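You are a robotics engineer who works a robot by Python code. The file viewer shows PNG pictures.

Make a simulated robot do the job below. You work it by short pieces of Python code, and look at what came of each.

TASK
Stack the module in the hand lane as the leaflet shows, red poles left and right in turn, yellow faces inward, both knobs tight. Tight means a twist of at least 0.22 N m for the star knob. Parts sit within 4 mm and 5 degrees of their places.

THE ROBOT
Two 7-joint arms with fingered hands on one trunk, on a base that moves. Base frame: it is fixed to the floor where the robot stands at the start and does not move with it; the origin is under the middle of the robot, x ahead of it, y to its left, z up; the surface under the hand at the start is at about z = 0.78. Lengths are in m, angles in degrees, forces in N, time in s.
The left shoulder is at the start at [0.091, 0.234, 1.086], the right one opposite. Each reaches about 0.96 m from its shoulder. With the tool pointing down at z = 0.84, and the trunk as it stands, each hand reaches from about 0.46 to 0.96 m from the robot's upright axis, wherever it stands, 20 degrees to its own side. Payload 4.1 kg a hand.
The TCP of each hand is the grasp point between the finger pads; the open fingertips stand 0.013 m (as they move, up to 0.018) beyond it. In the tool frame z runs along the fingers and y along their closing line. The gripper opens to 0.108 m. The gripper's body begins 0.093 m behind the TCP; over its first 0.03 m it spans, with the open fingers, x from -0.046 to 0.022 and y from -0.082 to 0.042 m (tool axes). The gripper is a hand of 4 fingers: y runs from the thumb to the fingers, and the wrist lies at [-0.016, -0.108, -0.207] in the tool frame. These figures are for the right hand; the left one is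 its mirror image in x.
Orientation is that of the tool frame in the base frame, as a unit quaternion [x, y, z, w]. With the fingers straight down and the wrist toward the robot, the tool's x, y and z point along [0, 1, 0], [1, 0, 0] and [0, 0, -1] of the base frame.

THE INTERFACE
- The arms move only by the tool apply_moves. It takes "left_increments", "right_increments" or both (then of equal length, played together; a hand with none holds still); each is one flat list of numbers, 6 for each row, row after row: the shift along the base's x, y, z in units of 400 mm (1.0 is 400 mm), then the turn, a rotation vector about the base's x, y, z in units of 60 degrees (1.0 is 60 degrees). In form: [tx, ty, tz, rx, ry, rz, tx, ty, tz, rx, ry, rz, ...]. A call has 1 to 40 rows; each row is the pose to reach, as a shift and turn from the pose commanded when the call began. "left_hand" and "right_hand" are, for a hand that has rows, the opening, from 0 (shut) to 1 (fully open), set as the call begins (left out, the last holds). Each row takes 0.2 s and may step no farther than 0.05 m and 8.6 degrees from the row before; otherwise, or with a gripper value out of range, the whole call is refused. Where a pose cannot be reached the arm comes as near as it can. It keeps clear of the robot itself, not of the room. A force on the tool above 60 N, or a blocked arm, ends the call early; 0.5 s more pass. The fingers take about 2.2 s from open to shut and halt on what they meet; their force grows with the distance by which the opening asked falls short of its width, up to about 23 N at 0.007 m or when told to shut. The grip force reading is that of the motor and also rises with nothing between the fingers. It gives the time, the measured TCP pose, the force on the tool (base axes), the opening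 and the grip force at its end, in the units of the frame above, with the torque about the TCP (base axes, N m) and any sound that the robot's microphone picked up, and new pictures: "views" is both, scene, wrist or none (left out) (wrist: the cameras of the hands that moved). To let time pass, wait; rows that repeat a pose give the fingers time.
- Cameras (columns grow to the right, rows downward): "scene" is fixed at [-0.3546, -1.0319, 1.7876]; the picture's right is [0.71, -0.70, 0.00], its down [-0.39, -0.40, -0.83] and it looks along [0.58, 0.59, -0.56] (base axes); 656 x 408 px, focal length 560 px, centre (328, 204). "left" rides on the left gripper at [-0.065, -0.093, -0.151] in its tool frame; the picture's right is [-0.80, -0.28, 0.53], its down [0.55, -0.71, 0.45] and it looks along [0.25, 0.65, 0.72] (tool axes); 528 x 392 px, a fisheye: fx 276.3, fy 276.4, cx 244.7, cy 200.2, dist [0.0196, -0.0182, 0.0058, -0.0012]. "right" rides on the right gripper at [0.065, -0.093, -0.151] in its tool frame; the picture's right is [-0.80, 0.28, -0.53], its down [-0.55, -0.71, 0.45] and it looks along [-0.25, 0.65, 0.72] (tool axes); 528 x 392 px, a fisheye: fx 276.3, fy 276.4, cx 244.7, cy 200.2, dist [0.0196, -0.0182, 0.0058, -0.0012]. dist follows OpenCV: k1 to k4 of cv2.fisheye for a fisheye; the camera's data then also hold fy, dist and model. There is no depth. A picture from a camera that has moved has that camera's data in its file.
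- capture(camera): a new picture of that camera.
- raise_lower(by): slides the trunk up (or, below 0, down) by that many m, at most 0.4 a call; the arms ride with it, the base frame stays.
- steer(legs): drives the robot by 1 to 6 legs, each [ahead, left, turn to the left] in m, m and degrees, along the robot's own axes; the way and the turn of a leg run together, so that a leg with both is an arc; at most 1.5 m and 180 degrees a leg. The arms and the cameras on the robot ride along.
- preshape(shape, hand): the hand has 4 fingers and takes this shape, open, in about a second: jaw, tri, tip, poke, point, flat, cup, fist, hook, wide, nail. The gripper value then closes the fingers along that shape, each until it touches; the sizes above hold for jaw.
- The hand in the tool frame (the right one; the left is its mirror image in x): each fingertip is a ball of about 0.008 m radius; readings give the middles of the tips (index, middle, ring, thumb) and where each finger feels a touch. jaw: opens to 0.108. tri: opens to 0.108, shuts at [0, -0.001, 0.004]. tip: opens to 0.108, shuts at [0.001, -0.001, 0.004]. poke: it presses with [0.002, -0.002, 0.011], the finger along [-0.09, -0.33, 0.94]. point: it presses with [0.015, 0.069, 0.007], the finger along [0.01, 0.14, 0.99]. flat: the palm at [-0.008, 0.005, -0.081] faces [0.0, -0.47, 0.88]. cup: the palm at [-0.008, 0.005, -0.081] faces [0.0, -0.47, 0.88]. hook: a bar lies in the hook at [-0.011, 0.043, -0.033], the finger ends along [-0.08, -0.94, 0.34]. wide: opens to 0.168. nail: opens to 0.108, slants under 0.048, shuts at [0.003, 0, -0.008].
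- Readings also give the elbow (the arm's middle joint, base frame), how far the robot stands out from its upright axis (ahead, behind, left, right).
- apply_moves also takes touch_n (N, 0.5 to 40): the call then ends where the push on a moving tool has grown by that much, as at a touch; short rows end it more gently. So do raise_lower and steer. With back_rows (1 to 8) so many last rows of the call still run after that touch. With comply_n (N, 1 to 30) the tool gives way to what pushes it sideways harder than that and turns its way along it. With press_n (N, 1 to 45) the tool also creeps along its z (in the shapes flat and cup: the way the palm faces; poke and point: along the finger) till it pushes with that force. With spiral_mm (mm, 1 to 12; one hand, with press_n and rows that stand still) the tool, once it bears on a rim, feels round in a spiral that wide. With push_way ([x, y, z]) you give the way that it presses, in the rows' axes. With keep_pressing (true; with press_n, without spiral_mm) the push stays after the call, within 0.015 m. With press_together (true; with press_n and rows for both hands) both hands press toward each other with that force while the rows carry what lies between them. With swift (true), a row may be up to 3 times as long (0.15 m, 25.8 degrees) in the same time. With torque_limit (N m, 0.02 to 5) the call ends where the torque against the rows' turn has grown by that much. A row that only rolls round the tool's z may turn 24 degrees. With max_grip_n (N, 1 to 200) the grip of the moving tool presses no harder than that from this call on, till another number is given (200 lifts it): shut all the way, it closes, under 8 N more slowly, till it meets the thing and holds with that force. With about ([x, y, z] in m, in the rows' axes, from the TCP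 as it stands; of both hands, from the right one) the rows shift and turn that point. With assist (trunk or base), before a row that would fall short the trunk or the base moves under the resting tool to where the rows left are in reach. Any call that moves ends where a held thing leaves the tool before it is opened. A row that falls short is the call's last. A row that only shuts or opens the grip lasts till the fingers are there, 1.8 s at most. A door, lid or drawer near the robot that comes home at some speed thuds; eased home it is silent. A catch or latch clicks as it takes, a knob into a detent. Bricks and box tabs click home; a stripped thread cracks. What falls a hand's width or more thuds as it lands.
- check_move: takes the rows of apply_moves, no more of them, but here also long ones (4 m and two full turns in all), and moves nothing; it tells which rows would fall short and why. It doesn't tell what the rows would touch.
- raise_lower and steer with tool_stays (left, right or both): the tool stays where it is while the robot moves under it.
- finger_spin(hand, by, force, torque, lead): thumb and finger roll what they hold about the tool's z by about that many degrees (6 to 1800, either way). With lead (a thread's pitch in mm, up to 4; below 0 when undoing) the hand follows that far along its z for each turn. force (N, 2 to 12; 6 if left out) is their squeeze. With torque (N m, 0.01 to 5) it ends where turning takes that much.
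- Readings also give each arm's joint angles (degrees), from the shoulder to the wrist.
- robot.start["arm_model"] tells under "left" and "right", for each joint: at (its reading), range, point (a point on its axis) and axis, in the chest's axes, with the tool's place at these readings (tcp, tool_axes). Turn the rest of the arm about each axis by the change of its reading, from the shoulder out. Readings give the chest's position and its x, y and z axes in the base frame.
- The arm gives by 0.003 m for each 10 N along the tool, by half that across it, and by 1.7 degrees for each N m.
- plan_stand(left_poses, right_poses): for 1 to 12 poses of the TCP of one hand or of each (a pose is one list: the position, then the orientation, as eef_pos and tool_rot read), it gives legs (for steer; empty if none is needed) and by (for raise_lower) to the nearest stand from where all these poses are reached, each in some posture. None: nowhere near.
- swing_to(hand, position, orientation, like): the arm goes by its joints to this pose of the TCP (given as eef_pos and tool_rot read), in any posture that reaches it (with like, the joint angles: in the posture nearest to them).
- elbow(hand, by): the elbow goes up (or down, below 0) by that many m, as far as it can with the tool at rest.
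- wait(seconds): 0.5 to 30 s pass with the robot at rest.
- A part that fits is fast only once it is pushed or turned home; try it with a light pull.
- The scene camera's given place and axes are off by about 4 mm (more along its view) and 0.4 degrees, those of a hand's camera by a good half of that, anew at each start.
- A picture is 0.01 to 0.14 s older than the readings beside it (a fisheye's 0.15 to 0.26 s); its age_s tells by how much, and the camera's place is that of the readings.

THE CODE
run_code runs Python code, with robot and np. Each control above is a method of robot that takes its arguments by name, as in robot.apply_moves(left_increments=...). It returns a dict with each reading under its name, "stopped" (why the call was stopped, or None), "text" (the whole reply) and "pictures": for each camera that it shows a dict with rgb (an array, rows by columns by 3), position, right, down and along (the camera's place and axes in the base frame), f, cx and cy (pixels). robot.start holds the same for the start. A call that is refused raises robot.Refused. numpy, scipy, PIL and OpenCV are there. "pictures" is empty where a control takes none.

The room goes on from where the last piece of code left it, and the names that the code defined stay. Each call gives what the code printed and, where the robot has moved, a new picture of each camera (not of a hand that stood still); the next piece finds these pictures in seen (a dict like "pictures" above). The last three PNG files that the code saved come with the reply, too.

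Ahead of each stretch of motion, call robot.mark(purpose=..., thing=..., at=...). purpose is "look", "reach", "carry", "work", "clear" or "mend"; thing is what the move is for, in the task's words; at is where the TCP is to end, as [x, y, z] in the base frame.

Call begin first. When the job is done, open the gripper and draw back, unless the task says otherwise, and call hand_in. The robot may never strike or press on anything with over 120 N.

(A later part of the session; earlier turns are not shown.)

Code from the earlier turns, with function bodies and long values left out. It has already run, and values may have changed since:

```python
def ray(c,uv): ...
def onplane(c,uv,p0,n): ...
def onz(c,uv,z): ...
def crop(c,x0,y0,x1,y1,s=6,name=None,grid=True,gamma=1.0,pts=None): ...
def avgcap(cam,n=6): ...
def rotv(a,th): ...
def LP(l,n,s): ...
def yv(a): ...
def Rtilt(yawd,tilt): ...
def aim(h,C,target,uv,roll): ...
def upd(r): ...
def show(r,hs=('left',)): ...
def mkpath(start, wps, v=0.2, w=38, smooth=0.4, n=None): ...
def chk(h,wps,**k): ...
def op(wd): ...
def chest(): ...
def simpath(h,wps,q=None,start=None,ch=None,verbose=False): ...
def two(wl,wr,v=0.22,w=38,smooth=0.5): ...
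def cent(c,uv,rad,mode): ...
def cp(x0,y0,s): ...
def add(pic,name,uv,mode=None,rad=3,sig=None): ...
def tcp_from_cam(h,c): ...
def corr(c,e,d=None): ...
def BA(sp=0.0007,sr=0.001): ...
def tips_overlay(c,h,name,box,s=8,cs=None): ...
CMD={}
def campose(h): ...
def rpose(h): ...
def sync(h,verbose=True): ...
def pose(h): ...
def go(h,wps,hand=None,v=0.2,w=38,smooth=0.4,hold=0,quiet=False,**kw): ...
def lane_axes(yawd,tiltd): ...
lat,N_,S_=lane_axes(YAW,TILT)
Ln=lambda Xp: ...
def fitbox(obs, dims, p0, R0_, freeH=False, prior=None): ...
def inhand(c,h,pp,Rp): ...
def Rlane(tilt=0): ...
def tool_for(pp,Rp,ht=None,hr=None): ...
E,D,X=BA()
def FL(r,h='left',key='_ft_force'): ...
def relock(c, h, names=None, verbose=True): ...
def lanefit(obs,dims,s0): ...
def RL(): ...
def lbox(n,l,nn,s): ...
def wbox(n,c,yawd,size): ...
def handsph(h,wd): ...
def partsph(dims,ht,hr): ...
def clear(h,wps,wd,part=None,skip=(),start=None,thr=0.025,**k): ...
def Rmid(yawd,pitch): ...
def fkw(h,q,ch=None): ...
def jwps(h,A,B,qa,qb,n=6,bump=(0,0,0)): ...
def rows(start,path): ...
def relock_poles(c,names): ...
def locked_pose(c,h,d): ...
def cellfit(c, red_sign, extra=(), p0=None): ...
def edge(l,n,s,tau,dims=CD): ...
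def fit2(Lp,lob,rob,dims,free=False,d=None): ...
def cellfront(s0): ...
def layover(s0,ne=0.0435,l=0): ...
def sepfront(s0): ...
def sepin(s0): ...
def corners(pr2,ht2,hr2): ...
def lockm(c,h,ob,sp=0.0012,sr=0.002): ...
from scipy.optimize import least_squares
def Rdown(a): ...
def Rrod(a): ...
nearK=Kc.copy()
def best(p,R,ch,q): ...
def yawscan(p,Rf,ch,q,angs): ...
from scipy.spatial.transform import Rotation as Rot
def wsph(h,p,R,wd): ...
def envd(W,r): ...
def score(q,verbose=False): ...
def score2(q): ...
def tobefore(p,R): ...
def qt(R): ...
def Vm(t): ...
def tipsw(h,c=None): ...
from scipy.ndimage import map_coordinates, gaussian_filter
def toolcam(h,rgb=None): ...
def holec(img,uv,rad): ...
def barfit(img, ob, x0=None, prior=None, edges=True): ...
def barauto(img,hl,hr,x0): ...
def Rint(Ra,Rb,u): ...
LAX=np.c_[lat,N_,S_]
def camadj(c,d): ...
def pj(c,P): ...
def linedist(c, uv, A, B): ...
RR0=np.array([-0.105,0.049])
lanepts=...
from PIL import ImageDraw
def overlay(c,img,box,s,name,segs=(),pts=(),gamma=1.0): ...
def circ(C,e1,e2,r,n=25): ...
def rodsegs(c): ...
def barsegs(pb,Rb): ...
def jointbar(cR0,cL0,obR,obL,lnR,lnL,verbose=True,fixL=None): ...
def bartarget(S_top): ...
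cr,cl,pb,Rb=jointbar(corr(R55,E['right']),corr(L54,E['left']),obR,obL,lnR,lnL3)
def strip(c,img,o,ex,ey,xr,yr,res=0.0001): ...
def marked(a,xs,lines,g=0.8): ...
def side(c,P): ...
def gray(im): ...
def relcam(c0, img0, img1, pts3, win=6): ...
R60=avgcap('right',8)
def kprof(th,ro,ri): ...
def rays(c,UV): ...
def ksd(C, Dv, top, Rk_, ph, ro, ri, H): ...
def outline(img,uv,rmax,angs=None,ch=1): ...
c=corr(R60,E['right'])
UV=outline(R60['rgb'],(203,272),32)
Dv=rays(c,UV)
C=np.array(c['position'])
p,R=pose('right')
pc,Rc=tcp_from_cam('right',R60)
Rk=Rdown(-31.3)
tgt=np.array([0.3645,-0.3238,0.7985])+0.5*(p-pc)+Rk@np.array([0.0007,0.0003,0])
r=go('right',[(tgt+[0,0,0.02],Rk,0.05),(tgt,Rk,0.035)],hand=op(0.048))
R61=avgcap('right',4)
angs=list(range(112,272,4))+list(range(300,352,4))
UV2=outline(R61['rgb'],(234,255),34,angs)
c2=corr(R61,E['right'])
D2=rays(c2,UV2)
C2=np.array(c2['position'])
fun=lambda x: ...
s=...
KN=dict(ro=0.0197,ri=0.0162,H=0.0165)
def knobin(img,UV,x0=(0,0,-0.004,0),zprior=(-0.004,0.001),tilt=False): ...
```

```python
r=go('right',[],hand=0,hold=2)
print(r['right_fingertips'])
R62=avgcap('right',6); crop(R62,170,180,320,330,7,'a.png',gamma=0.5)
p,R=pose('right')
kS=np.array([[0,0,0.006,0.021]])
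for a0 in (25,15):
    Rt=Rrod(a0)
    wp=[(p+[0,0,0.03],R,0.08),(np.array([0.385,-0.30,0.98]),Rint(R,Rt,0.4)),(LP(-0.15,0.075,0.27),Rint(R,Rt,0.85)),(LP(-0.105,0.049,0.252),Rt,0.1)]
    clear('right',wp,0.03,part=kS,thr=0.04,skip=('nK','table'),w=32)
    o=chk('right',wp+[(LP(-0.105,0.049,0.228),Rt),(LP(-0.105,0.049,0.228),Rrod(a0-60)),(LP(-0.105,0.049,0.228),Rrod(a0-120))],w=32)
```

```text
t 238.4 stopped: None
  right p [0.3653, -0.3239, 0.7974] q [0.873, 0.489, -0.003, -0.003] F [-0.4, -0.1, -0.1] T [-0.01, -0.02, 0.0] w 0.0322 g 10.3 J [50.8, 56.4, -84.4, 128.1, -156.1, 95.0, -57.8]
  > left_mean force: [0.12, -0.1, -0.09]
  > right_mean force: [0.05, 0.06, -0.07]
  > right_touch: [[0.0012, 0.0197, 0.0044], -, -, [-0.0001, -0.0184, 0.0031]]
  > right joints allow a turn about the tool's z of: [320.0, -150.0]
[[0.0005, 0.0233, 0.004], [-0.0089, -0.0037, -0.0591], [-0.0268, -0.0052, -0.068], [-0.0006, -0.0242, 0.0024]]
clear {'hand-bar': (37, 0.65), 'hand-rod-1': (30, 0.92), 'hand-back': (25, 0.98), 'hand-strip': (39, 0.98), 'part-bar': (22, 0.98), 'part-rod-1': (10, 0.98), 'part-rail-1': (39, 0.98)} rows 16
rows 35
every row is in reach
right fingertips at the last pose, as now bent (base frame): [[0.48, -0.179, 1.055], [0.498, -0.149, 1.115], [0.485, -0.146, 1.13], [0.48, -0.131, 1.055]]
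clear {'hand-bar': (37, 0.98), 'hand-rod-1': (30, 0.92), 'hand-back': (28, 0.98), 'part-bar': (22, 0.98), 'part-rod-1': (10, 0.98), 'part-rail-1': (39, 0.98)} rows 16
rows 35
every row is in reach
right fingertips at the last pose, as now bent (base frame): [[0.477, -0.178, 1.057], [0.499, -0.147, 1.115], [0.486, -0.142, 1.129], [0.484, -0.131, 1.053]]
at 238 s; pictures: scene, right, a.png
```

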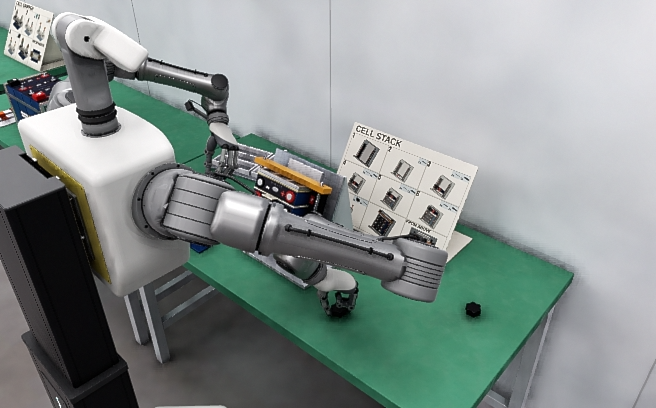

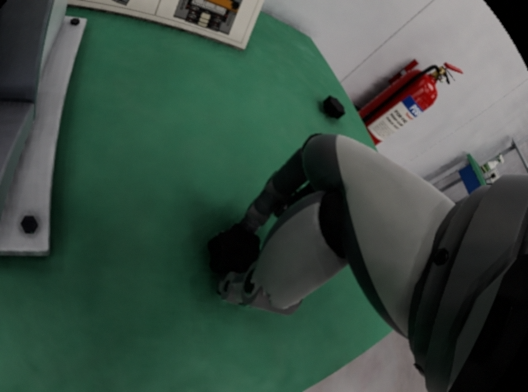

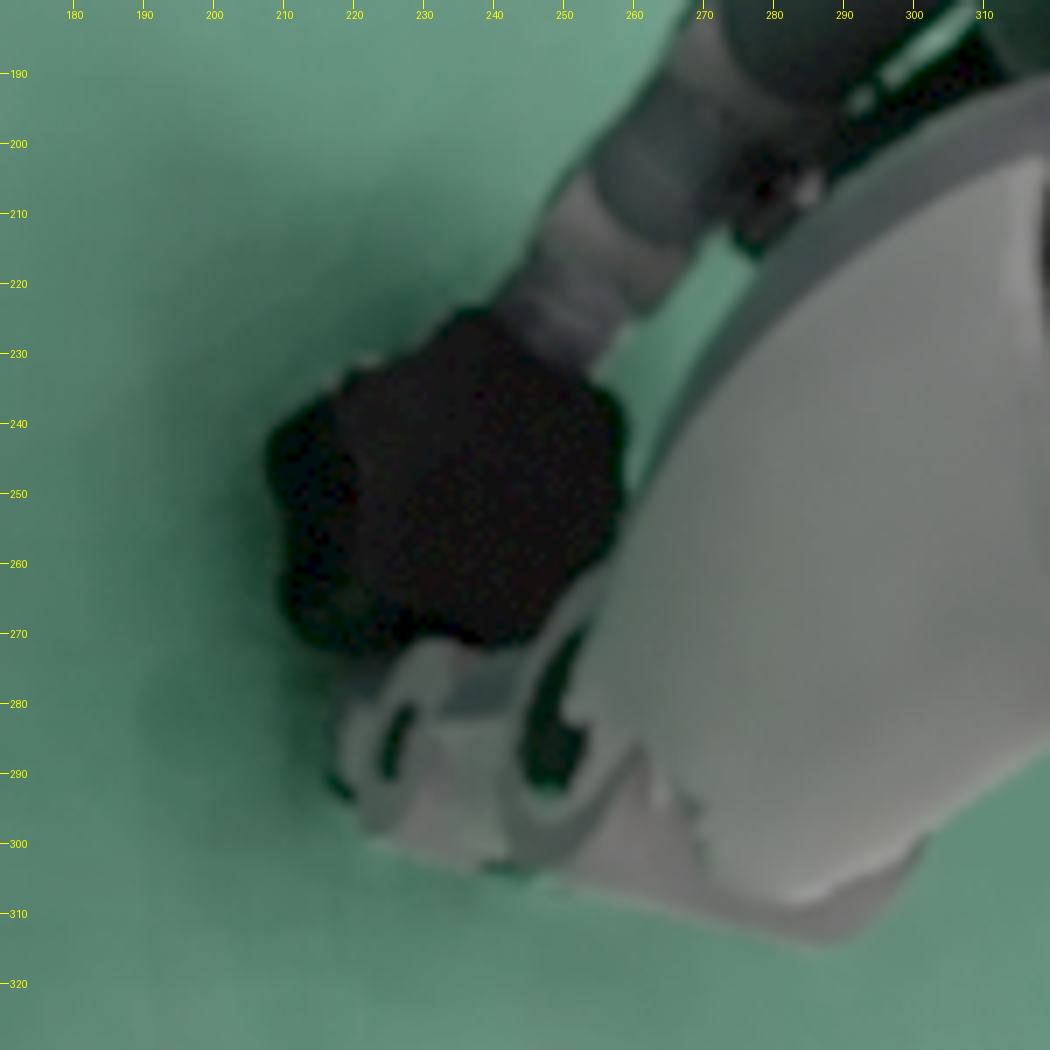

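```python
ct=toolcam('right')
for z in (0.04,0.045,0.05,0.055): print(z,np.round(pj(ct,(0,0,z)),1))
Rt=Rrod(15)
wp=[(p+[0,0,0.03],R,0.08),(np.array([0.385,-0.30,0.99]),Rint(R,Rt,0.4)),(LP(-0.15,0.07,0.28),Rint(R,Rt,0.85)),(LP(-0.105,0.049,0.268),Rt,0.1)]
robot.mark(purpose='carry',thing='star knob',at=[float(x) for x in LP(-0.105,0.049,0.23)])
r=go('right',wp,v=0.2,w=32,hold=1)
print(r['right_fingertips'])
R63=avgcap('right',12); L63=avgcap('left',12)
crop(R63,150,190,290,330,7,'a.png',gamma=0.6); crop(L63,95,0,165,60,15,'c.png')
```

```text
0.04 [213.2 267.8]
0.045 [210.5 269.3]
0.05 [208.  270.7]
0.055 [205.5 272.1]
t 243.1 stopped: None
  right p [0.4972, -0.1543, 1.0946] q [0.568, 0.796, -0.134, -0.161] F [-0.2, 0.4, -0.5] T [0.01, 0.01, 0.0] w 0.0309 g 9.8 J [83.8, 51.2, -67.8, 95.4, -90.7, 80.2, -133.8]
  > right_touch: [[0.0013, 0.0189, 0.0045], -, -, [-0.0003, -0.0176, 0.0026]]
  > right joints allow a turn about the tool's z of: [140.0, -30.0]
[[0.0005, 0.0233, 0.004], [-0.0089, -0.0009, -0.0631], [-0.027, -0.0041, -0.0712], [-0.0006, -0.0242, 0.0024]]
at 243 s; pictures: scene, right, a.png, c.png
```

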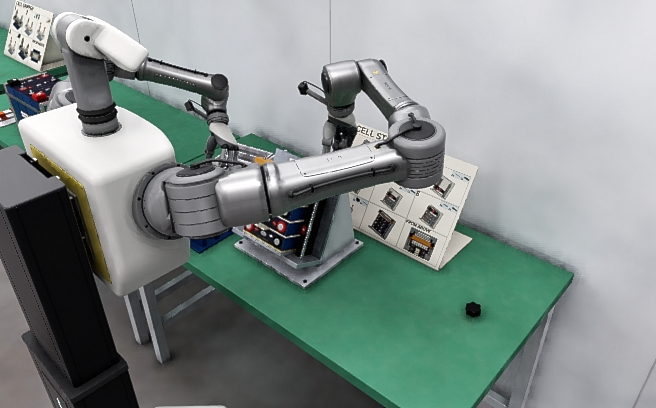

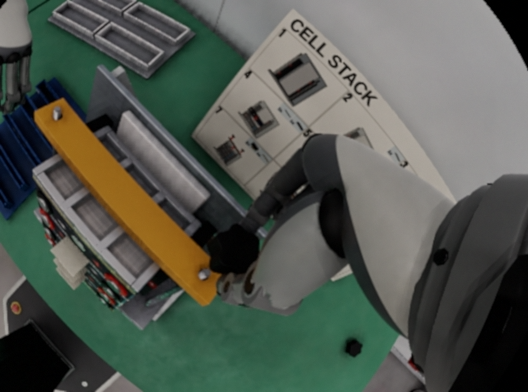

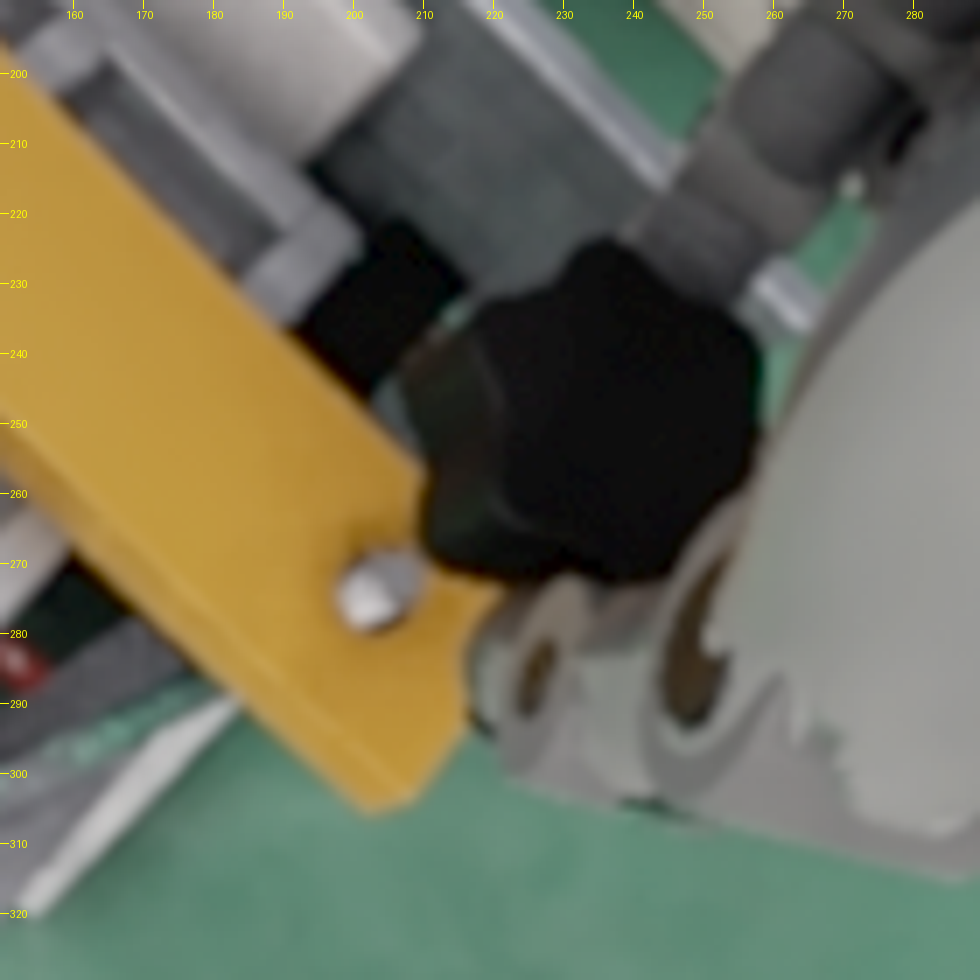

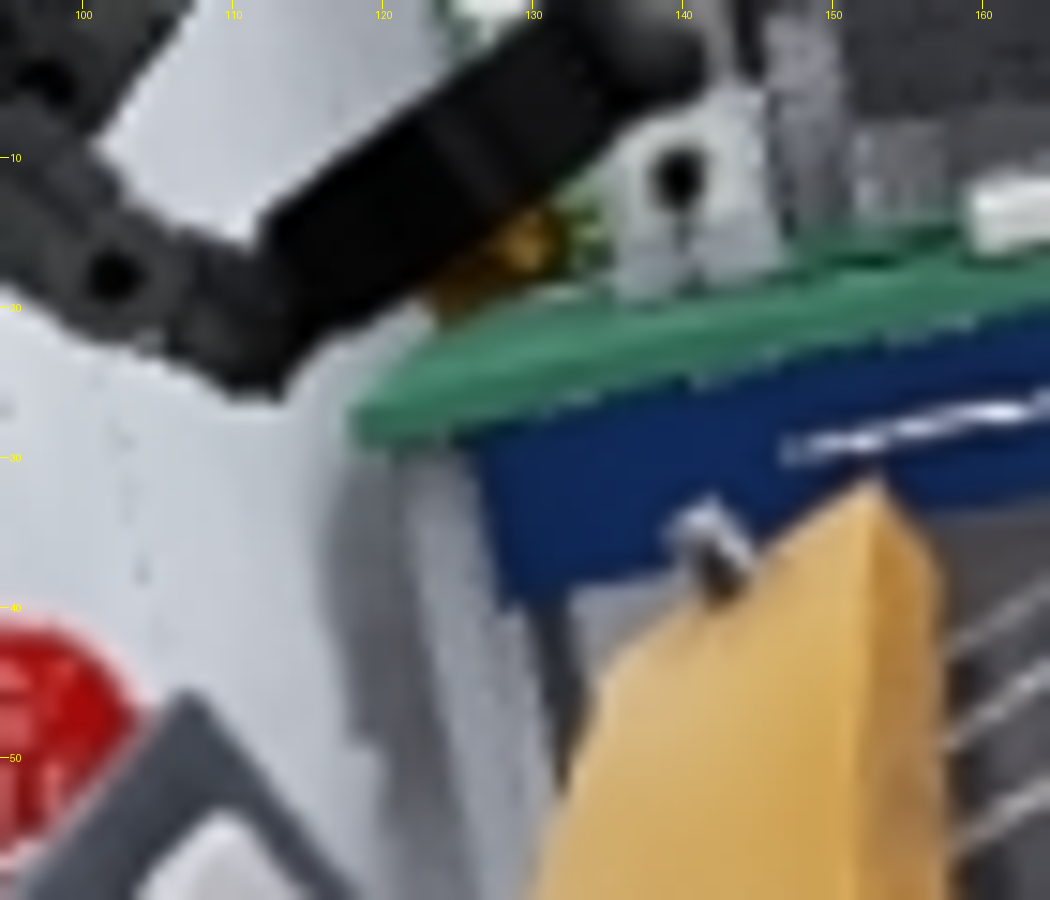

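```python
crop(R63,25,60,145,200,7,'b.png',gamma=0.7)
crop(R63,190,260,220,290,30,'a.png')
a,xs,ys=strip(cl,L63['rgb'],LP(*RR0,0),N_,S_,(-0.04,0.04),(0.195,0.285),res=0.0001); marked(a,xs,(-0.02,-0.008,0,0.008,0.02),0.6).save('c.png')
```

```text
at 243 s; pictures: b.png, a.png, c.png
```

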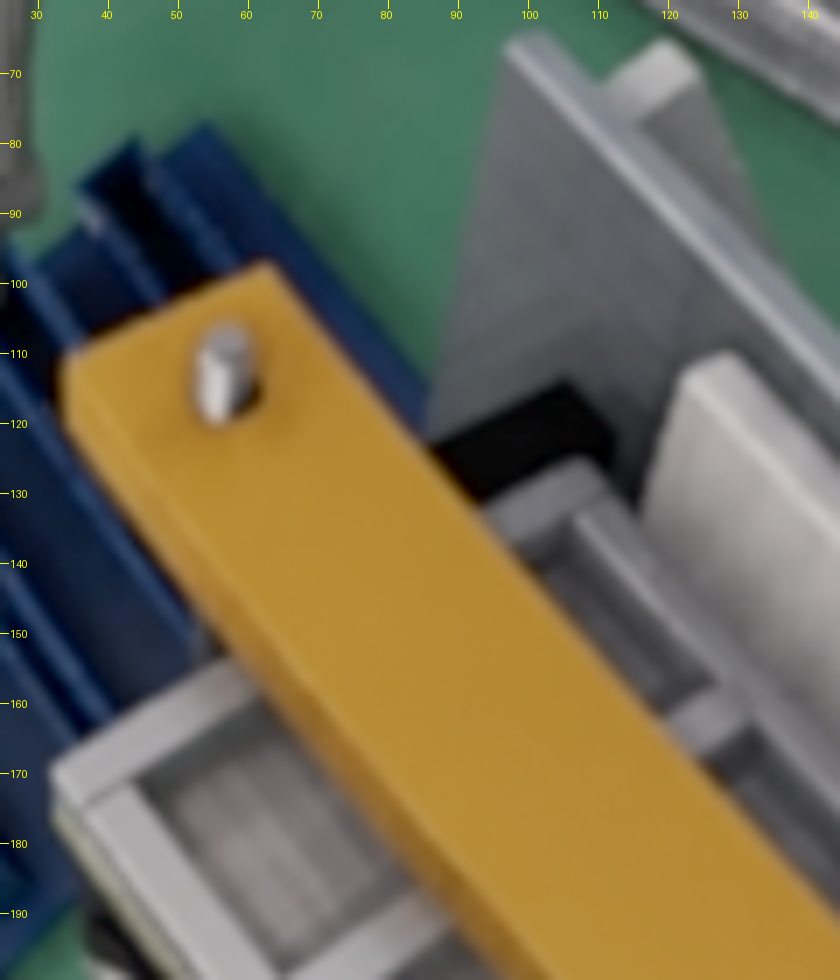

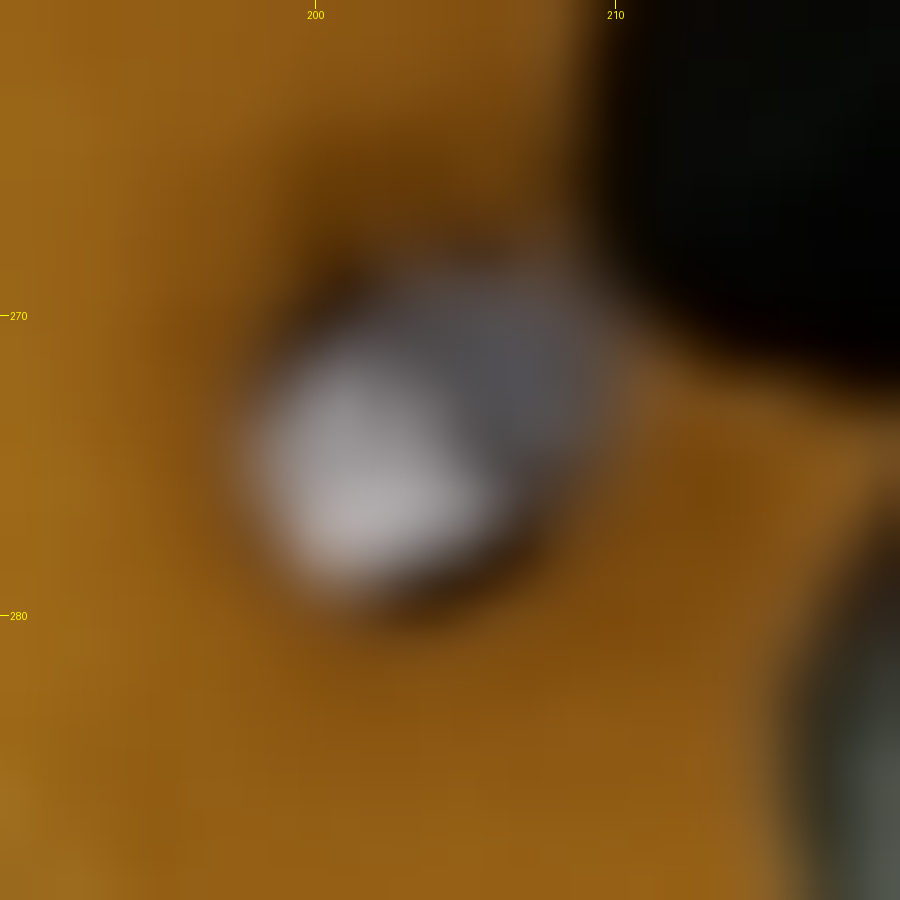

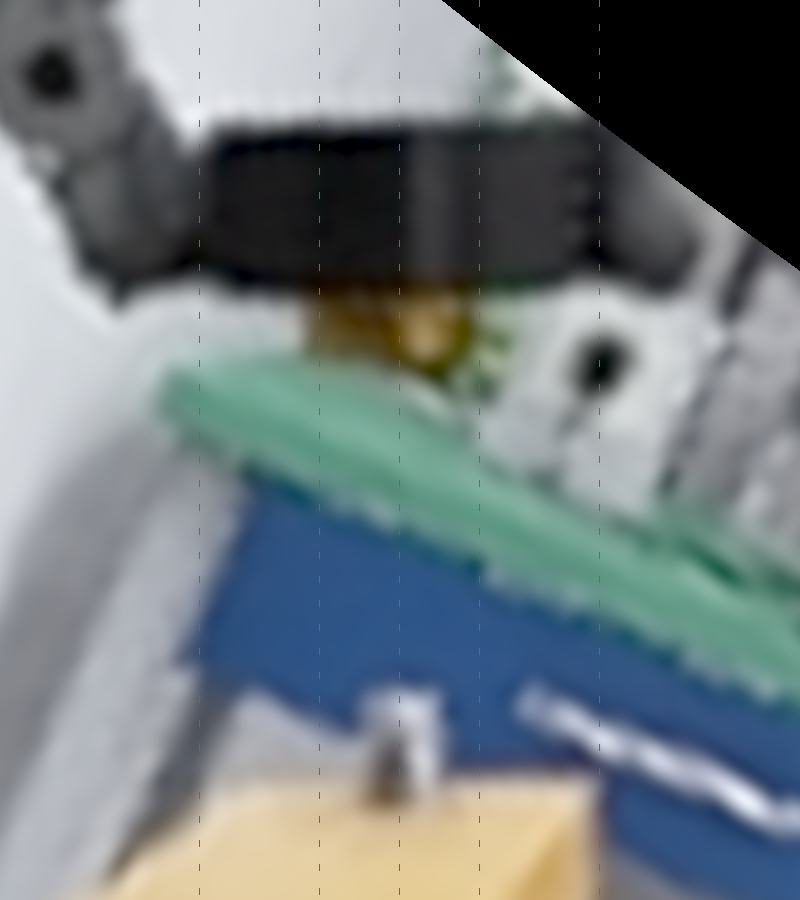

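```python
KN=dict(ro=0.0197,ri=0.0162,H=0.016)
def kpts(x):
    Rk_=Rot.from_rotvec([x[4],x[5],0]).as_matrix(); th=np.linspace(0,2*np.pi,73)
    r=kprof(th-x[3],KN['ro'],KN['ri'])
    return [list(np.c_[r*np.cos(th),r*np.sin(th),np.full(73,z)]@Rk_.T+x[:3]) for z in (0,KN['H'])]
img=R63['rgb']
UV=np.vstack([outline(img,(234,249),32,list(range(122,172,3))),outline(img,(234,249),32,list(range(222,274,3))),outline(img,(234,249),28,list(range(335,360,3)))])
xk=knobin(img,UV,zprior=(-0.0045,0.0003))
ct=toolcam('right',img)
overlay(ct,img,(190,210,270,290),12,'a.png',kpts(xk),gamma=0.5)
tip=onplane(ct,(206.3,271.9),np.array([0,0,xk[2]+0.0563]),np.array([0,0,1.])); print('rod tip in tool',np.round(tip*1e3,2))
c=corr(R63,E['right'])
ob={'rodRt':(206.3,271.9),'rodLt':(57.2,108.4),'eFL':(31.5,169.5),'labR2':(151.5,284),'bLB':(63,96.3),'bLF':(34,110.5),'bRF':(208.5,303.8)}
lanepts.update({'labR2':tuple(Ln(X['labR2'])),'rodRt':(-0.105,0.049,0.2152),'rodLt':(0.105,0.0487,0.2152),'eFL':(0.0737,0.0968,0.1903),'eFR':(-0.0735,0.0972,0.1903),'bLB':(0.125,0.0655-0.0355,0.2046),'bLF':(0.125,0.066,0.2046),'bRF':(-0.125,0.066,0.2046)})
def lock2(c,ob,sp=0.0015,sr=0.003):
    fun=lambda d:np.r_[np.concatenate([(pj(camadj(c,d),LP(*lanepts[k]))-uv)/(0.3 if k.startswith('rod') else 1.0) for k,uv in ob.items()]),d[:3]/sp,d[3:]/sr]
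    s=least_squares(fun,np.zeros(6),loss='soft_l1'); print('lock',np.round(LAX.T@s.x[:3]*1e3,1),np.round(np.degrees(LAX.T@s.x[3:]),2),np.round(s.fun[:-6],1)); return camadj(c,s.x)
def toolof(c):
    Rw=np.c_[c['right'],c['down'],c['along']]; Rl=np.c_[ct['right'],ct['down'],ct['along']]; R=Rw@Rl.T
    return np.array(c['position'])-R@np.array(ct['position']),R
cr63=lock2(c,ob); pt,Rt=toolof(cr63)
print('tcp',np.round(Ln(pt),4),'z',np.round(LAX.T@Rt[:,2],4))
for z in (0,0.0225): print('knob',z,np.round((Ln(pt+Rt@(xk[:3]+[0,0,z]))-lanepts['rodRt'])*1e3,2))
```

```text
knob top in tool [ 1.47  0.85 -4.58] phase 1.2 tilt [ 0. -0.] 0.99
rod tip in tool [ 0.44 -0.97 51.72]
lock [-0.2  0.1  0.4] [-0.04  0.06  0.16] [  0.3   0.2  -0.3  -0.1   0.9  -0.3  20.3 -15.2  -0.6   0.8  -0.5   0.2  -1.3  -0.3]
tcp [-0.1048  0.0485  0.2682] z [-0.0002  0.003  -1.    ]
knob 0 [ 1.81 -0.97 57.59]
knob 0.0225 [ 1.8  -0.9  35.09]
at 243 s; pictures: a.png
```

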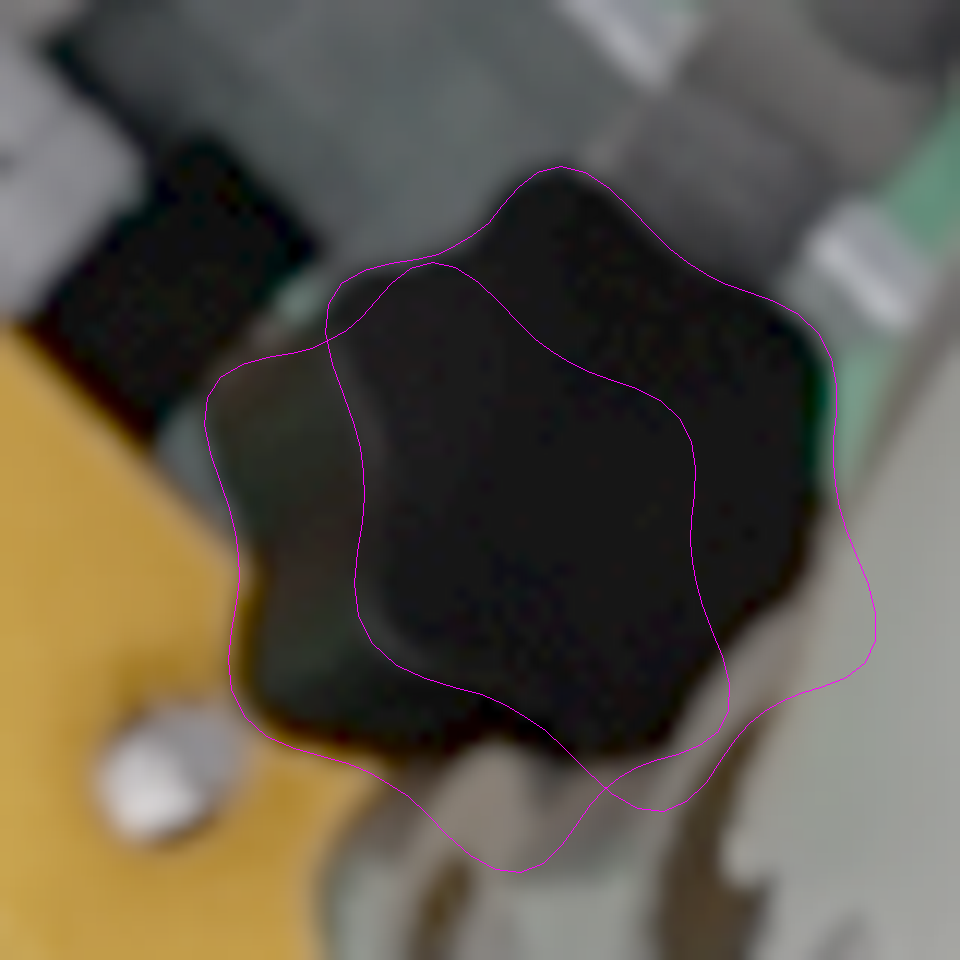

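```python
p,R=pose('right')
p1=p-0.0016*lat+0.0008*N_
r=go('right',[(p1-0.018*S_,R,0.025),(p1-0.031*S_,R,0.025),(p1-0.042*S_,R,0.006)],smooth=0,touch_n=2.5)
print(FL(r,'right'), r['right_ft_torque'], np.round(Ln(np.array(r['right_eef_pos'])),4))
def lookside(b,name='c.png',n=10,g=0.6,S0=0.18,S1=0.26):
    L=avgcap('left',n); a,xs,ys=strip(cl,L['rgb'],LP(*b,0),N_,S_,(-0.04,0.04),(S0,S1),res=0.0001); im=marked(a,xs,(-0.02,-0.009,0,0.009,0.02),g)
    d=ImageDraw.Draw(im)
    for s in np.arange(S0+0.005,S1,0.005): v=(S1-s)/0.0001; d.line([(0,v),(25,v)],fill=(255,255,0)); d.text((28,v-5),f'{s*1e3:.0f}',fill=(255,255,0))
    im.save(name); return L
L64=lookside(RR0); R64=avgcap('right',6); crop(R64,170,190,290,320,7,'a.png',gamma=0.6)
```

```text
t 246.7 stopped: stopped in row 16 (right hand): the force on the tool changed by as much as was asked; the commanded pose now lies on the row's line, as far along as the tool got
  right p [0.4814, -0.157, 1.0586] q [0.568, 0.796, -0.134, -0.161] F [-0.3, -0.1, -1.1] T [0.02, 0.04, 0.01] w 0.0331 g 10.1 J [80.7, 51.8, -69.1, 99.3, -93.8, 77.7, -131.2]
  > right_touch: [[0.0013, 0.018, 0.0039], -, -, [-0.0001, -0.019, 0.0037]]
  > right joints allow a turn about the tool's z of: [160.0, -30.0]
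  > stopped in row 16 (right hand): the force on the tool changed by as much as was asked; the commanded pose now lies on the row's line, as far along as the tool got
sync right cam [ 0.4831 -0.1563  1.0579] read-cam [-1.7 -0.7  0.7] [-0.02 -0.04 -0.34] cam-cmd [-14.9  -3.6 -37.2] [-0.1   0.22 -0.16]
[-0.1 -0.2 -1.1] [0.02, 0.04, 0.01] [-0.108   0.0496  0.2278]
at 247 s; pictures: scene, right, c.png, a.png
```

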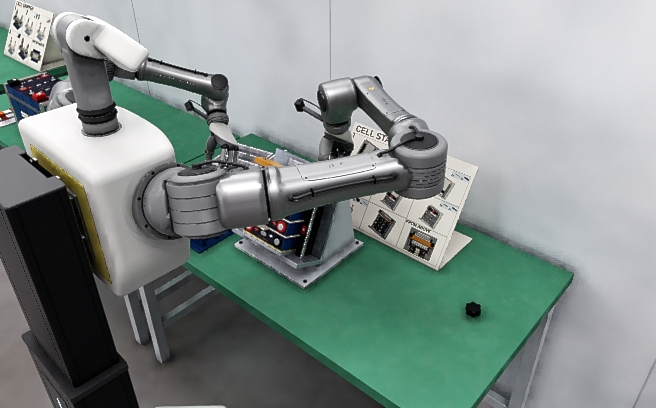

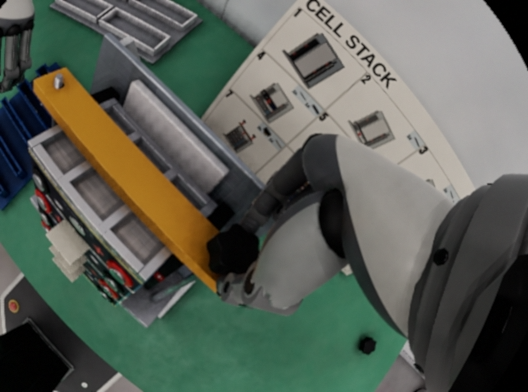

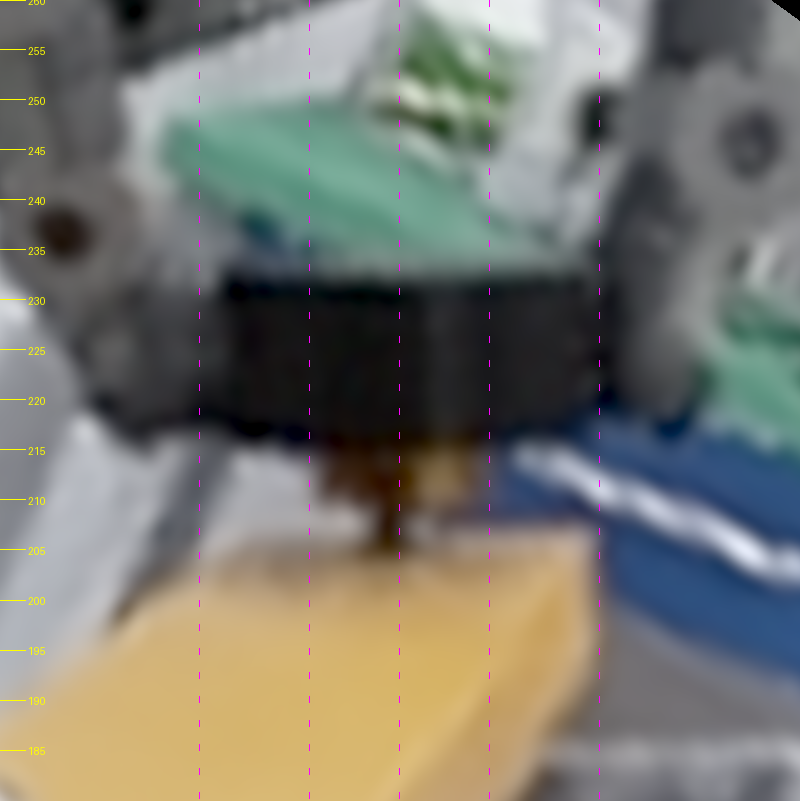

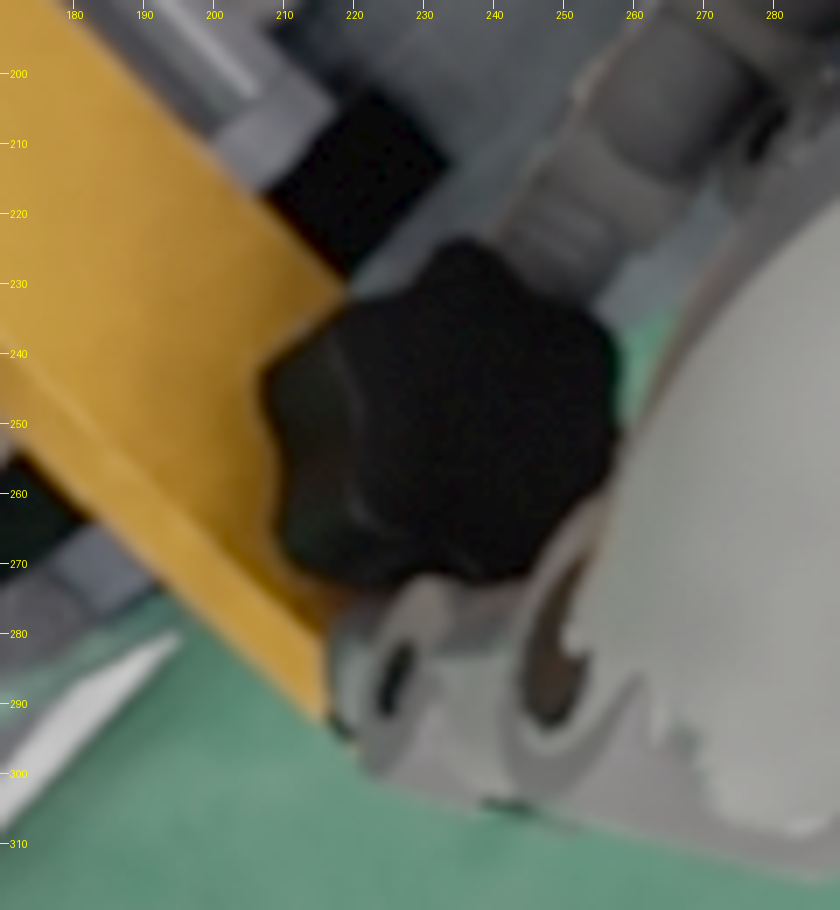

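```python
robot.mark(purpose='work',thing='star knob',at=[float(x) for x in LP(-0.105,0.049,0.223)])
r=robot.finger_spin(hand='right',by=540,force=6,torque=0.12,lead=1.25); upd(r)
print('\n'.join(l for l in r['text'].split('\n') if not l.startswith('left')))
L65=lookside(RR0); R65=avgcap('right',6); crop(R65,170,190,290,320,7,'a.png',gamma=0.6)
```

```text
time_s: 313.8
right_eef_pos: [0.4806, -0.1545, 1.0577]
right_tool_rot: [0.89, 0.405, -0.197, -0.073]
right_ft_force: [0.6, -0.4, 0.6]
right_mean force: [-0.25, -0.29, -0.12]
right_ft_torque: [0.01, -0.02, 0.01]
right_gripper_width: 0.0448
right_grip_force: 0.1
right_shape: tip
right_fingertips: [[0.0003, 0.0309, 0.0042], [-0.0088, -0.0044, -0.0512], [-0.0265, -0.0077, -0.0607], [-0.0029, -0.0312, 0.0038]]
right_joint angles: [110.0, 36.9, -106.7, 90.1, -78.5, 86.1, -75.3]
right_elbow: [0.3852, -0.3763, 1.4243]
trunk travel left (down, up): [-0.762, 0.178]
robot x, y, heading: [-0.0688, -0.1, 1.7]
stands out: [0.655, 0.289, 0.635, 0.368]
chest position: [-0.0613, -0.095, 1.2544]
chest axes: [[0.9996, 0.0281, -0.0044], [-0.0281, 0.9996, -0.0015], [0.0044, 0.0016, 1.0]]
fingers rolled: 540.0
strokes: 9
at 314 s; pictures: scene, right, c.png, a.png
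```

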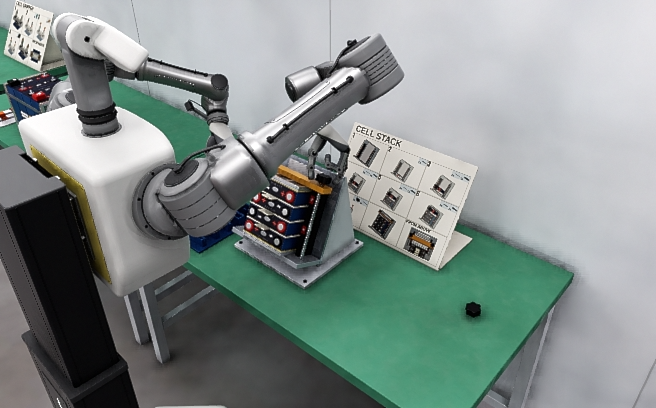

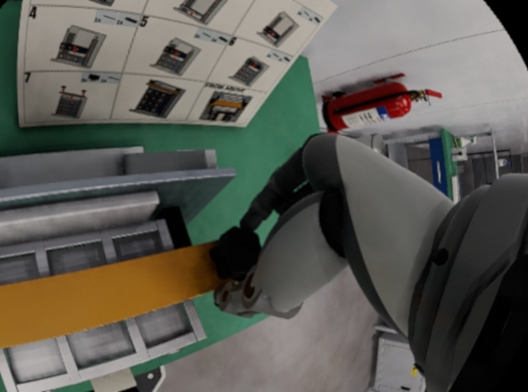

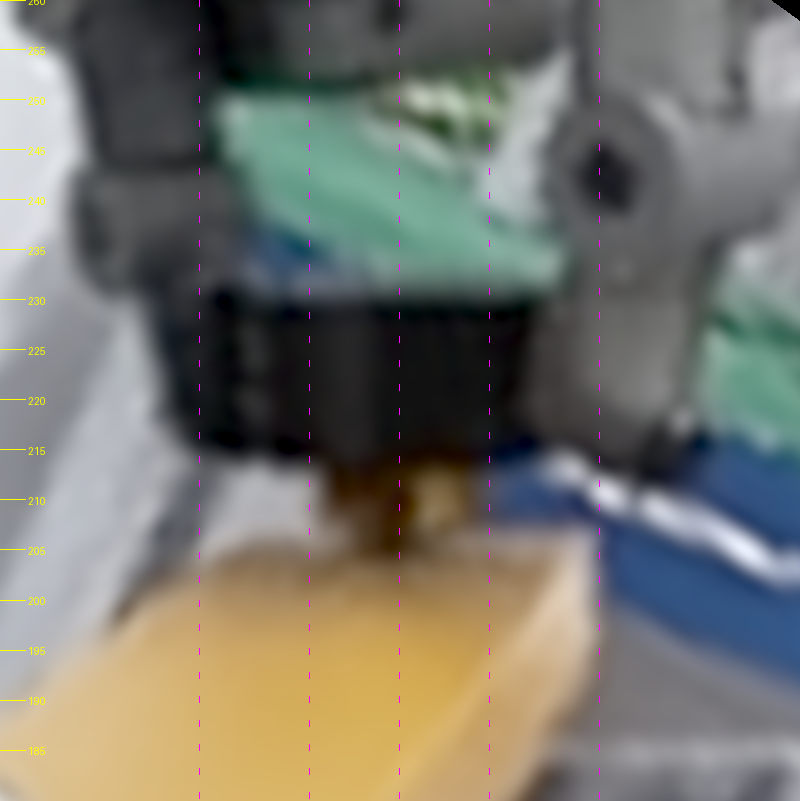

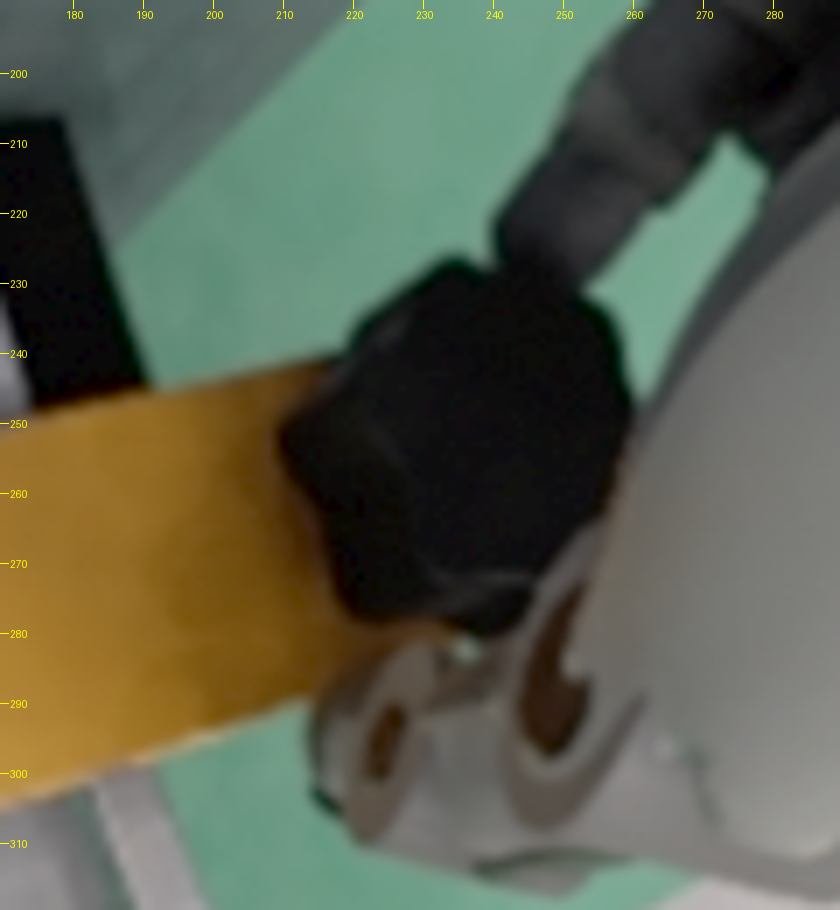

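```python
sync('right')
def yawrod(R):
    y=R[:,1]; y0=-N_; return np.degrees(np.arctan2(np.cross(y0,y)@S_,y0@y))
p,R=pose('right'); print(yawrod(R), np.round(LAX.T@R[:,2],4), np.round(Ln(p),4))
img=R65['rgb']
UV=np.vstack([outline(img,(236,253),32,list(range(104,200,3))),outline(img,(236,253),32,list(range(222,272,3))),outline(img,(236,253),30,list(range(318,350,3)))])
best_=None
for ph in (0,0.3,0.6):
    xk=knobin(img,UV,x0=(0.001,0.001,-0.004,ph),zprior=(-0.004,0.0005))
overlay(toolcam('right',img),img,(190,210,270,290),12,'a.png',kpts(xk),gamma=0.5)
def turnrows(deg,step=22,pre=1,shift=np.zeros(3),ease=True):
    # deg>0: clockwise from above (about -S_)
    n=int(np.ceil(abs(deg)/step)); a=np.linspace(0,deg,n+1)[1:]
    rows_=[list(shift/0.4)+[0,0,0]]*pre+[list(shift/0.4)+list(-S_*x/60) for x in a]
    return [float(v) for row in rows_ for v in row]
for d in (60,75,-75,-90):
    print(d,robot.check_move(right_increments=turnrows(d))['text'][:300])
```

```text
sync right cam [ 0.4804 -0.154   1.0562] read-cam [ 0.2 -0.5  1.5] [-0.15  0.03 -0.22] cam-cmd [-2.7  2.3 -1.7] [-24.4   -1.84 -54.89]
-45.271587955538415 [ 0.0035  0.0036 -1.    ] [-0.105   0.0494  0.2253]
knob top in tool [-1.18  0.23 -5.51] phase -15.8 tilt [-0. -0.] 2.52
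knob top in tool [-1.18  0.23 -5.51] phase -15.8 tilt [-0. -0.] 2.52
knob top in tool [-1.18  0.23 -5.51] phase 44.2 tilt [-0. -0.] 2.52
60 every row is in reach
right fingertips at the last pose, as now bent (base frame): [[0.473, -0.183, 1.056], [0.493, -0.147, 1.106], [0.481, -0.14, 1.121], [0.481, -0.123, 1.051]]
75 every row is in reach
right fingertips at the last pose, as now bent (base frame): [[0.467, -0.181, 1.059], [0.495, -0.145, 1.106], [0.485, -0.134, 1.12], [0.488, -0.125, 1.048]]
-75 every row is in reach
right fingertips at the last pose, as now bent (base frame): [[0.501, -0.137, 1.042], [0.503, -0.161, 1.103], [0.513, -0.178, 1.108], [0.457, -0.174, 1.063]]
-90 every row is in reach
right fingertips at the last pose, as now bent (base frame): [[0.496, -0.131, 1.044], [0.505, -0.161, 1.102], [0.519, -0.174, 1.106], [0.462, -0.179, 1.061]]
at 314 s; pictures: scene, a.png
```

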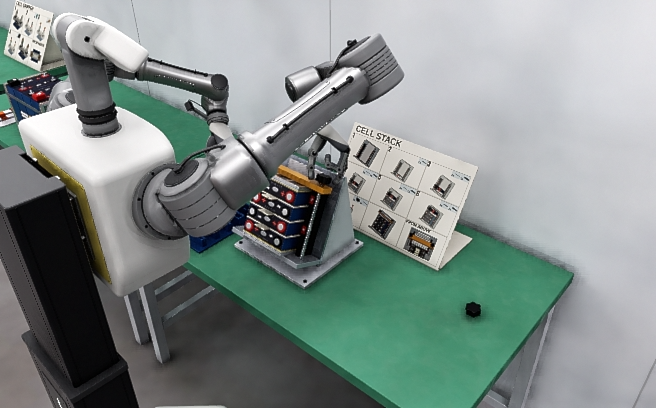

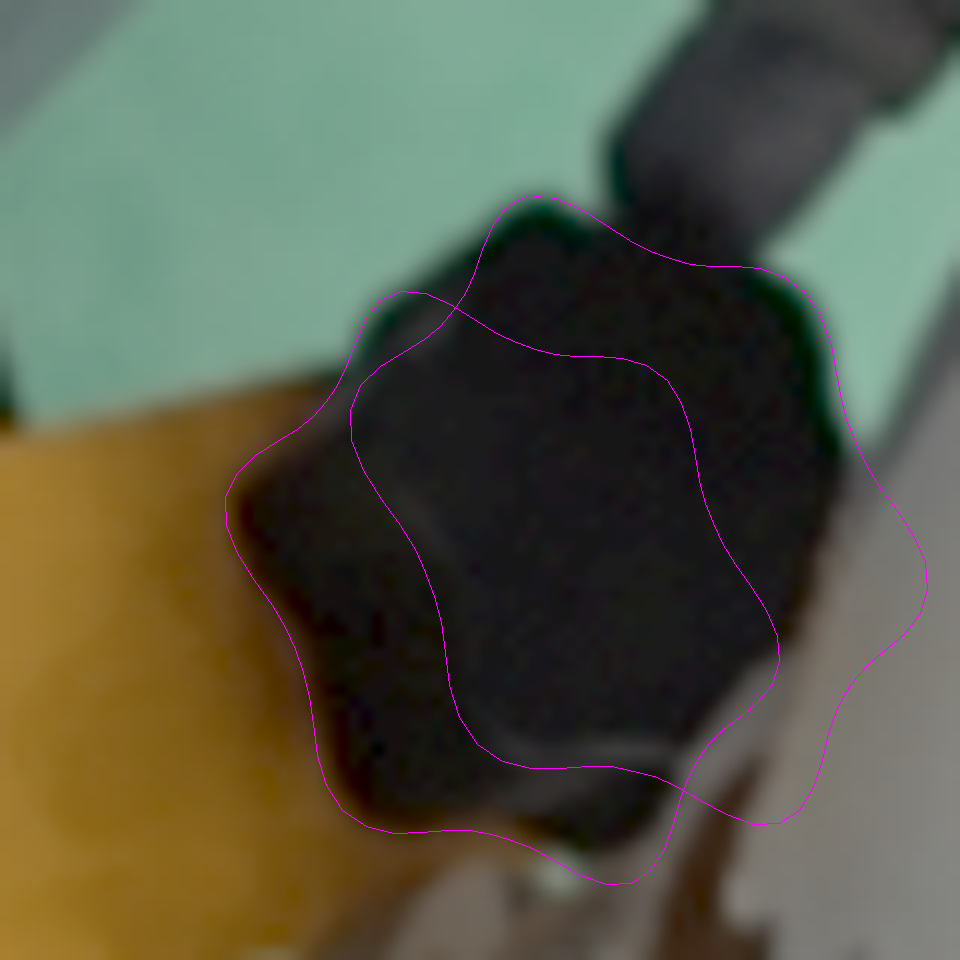

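```python
def brief(r):
    F=LAX.T@np.array(r['right_ft_force']); T=LAX.T@np.array(r['right_ft_torque']); R=Rot.from_quat(r['right_tool_rot']).as_matrix()
    print('t',r['time_s'],'yaw',round(yawrod(R),1),'p',np.round(Ln(np.array(r['right_eef_pos']))*1e3,1),'F',np.round(F,1),'T',np.round(T,3),'w',r['right_gripper_width'],'g',r['right_grip_force'],'J',np.round(r['right_joint angles']),r.get('right_touch'),'|',r['stopped'],[l for l in r['text'].split('\n') if 'sound' in l or 'heard' in l or 'mic' in l])
def turn(deg,hand=None,step=22,pre=1,shift=np.zeros(3),post=0,**kw):
    inc=turnrows(deg,step,pre,shift); inc+=inc[-6:]*post
    a=dict(right_increments=inc,**kw)
    if hand is not None: a['right_hand']=hand
    r=robot.apply_moves(**a); upd(r); brief(r)
    if r['stopped']: sync('right',False)
    else:
        p,R=pose('right'); CMD['right']=(p+shift,rotv(-S_,np.radians(deg))@R)
    return r
p,R=pose('right')
r=turn(70,hand=0,step=18,shift=R@np.array([-0.0015,0.0002,0.0]),torque_limit=0.12)
```

```text
t 315.3 yaw -115.4 p [-104.4   51.2  225.6] F [ 3.8  4.2 -0.7] T [ 0.021 -0.005 -0.031] w 0.0321 g 22.9 J [ 108.   22. -122.   63.  -49.  112.  -31.] [[0.0038, 0.0182, 0.0039], None, None, [-0.0018, -0.019, 0.0035]] | None []
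at 315 s; pictures: scene, right
```

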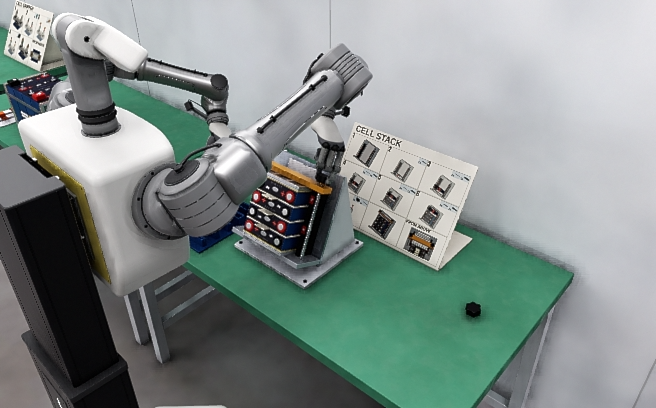

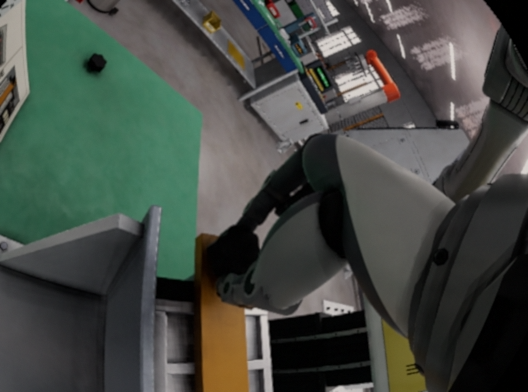

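```python
def ktop(b,n=10,L=None):
    # S of the star's top and bottom edges and of the bar's ends, from the side camera
    L=L or avgcap('left',n); a,xs,ys=strip(cl,L['rgb'],LP(*b,0),N_,S_,(-0.012,0.012),(0.205,0.24),res=0.0001)
    g=a.mean(2); o=[]
    for sel,rng_,sg in ((np.abs(xs)<0.006,(0.222,0.238),-1),):
        v=g[:,sel].mean(1); gr=sg*np.gradient(v); m=(ys>rng_[0])&(ys<rng_[1]); w=np.clip(gr*m-0.5*(gr*m).max(),0,None); o.append(w@ys/w.sum())
    return round(o[0]*1e3,2)
print(ktop(RR0,L=L64),ktop(RR0,L=L65))
sh=0.0008*lat+0.0005*N_-0.0003*S_
r=turn(-150,hand=op(0.048),shift=sh)
r=turn(145,hand=0,torque_limit=0.12)
L66=lookside(RR0); print(ktop(RR0,L=L66))
```

```text
232.59 231.12
t 317.5 yaw 35.0 p [-105.2   52.   227.8] F [ 0.1 -0.   0.2] T [-0.02   0.001 -0.001] w 0.0486 g 0.1 J [  92.   56.  -91.   98.  -73.   55. -159.] None | None []
t 320.4 yaw -110.0 p [-104.8   53.6  225.7] F [ 1.5  4.3 -0.1] T [0.031 0.04  0.048] w 0.0313 g 23.8 J [ 109.   22. -120.   65.  -51.  110.  -35.] [[0.0059, 0.0176, 0.0052], None, None, [-0.0014, -0.0179, 0.0033]] | None []
235.11
at 320 s; pictures: scene, right, c.png
```

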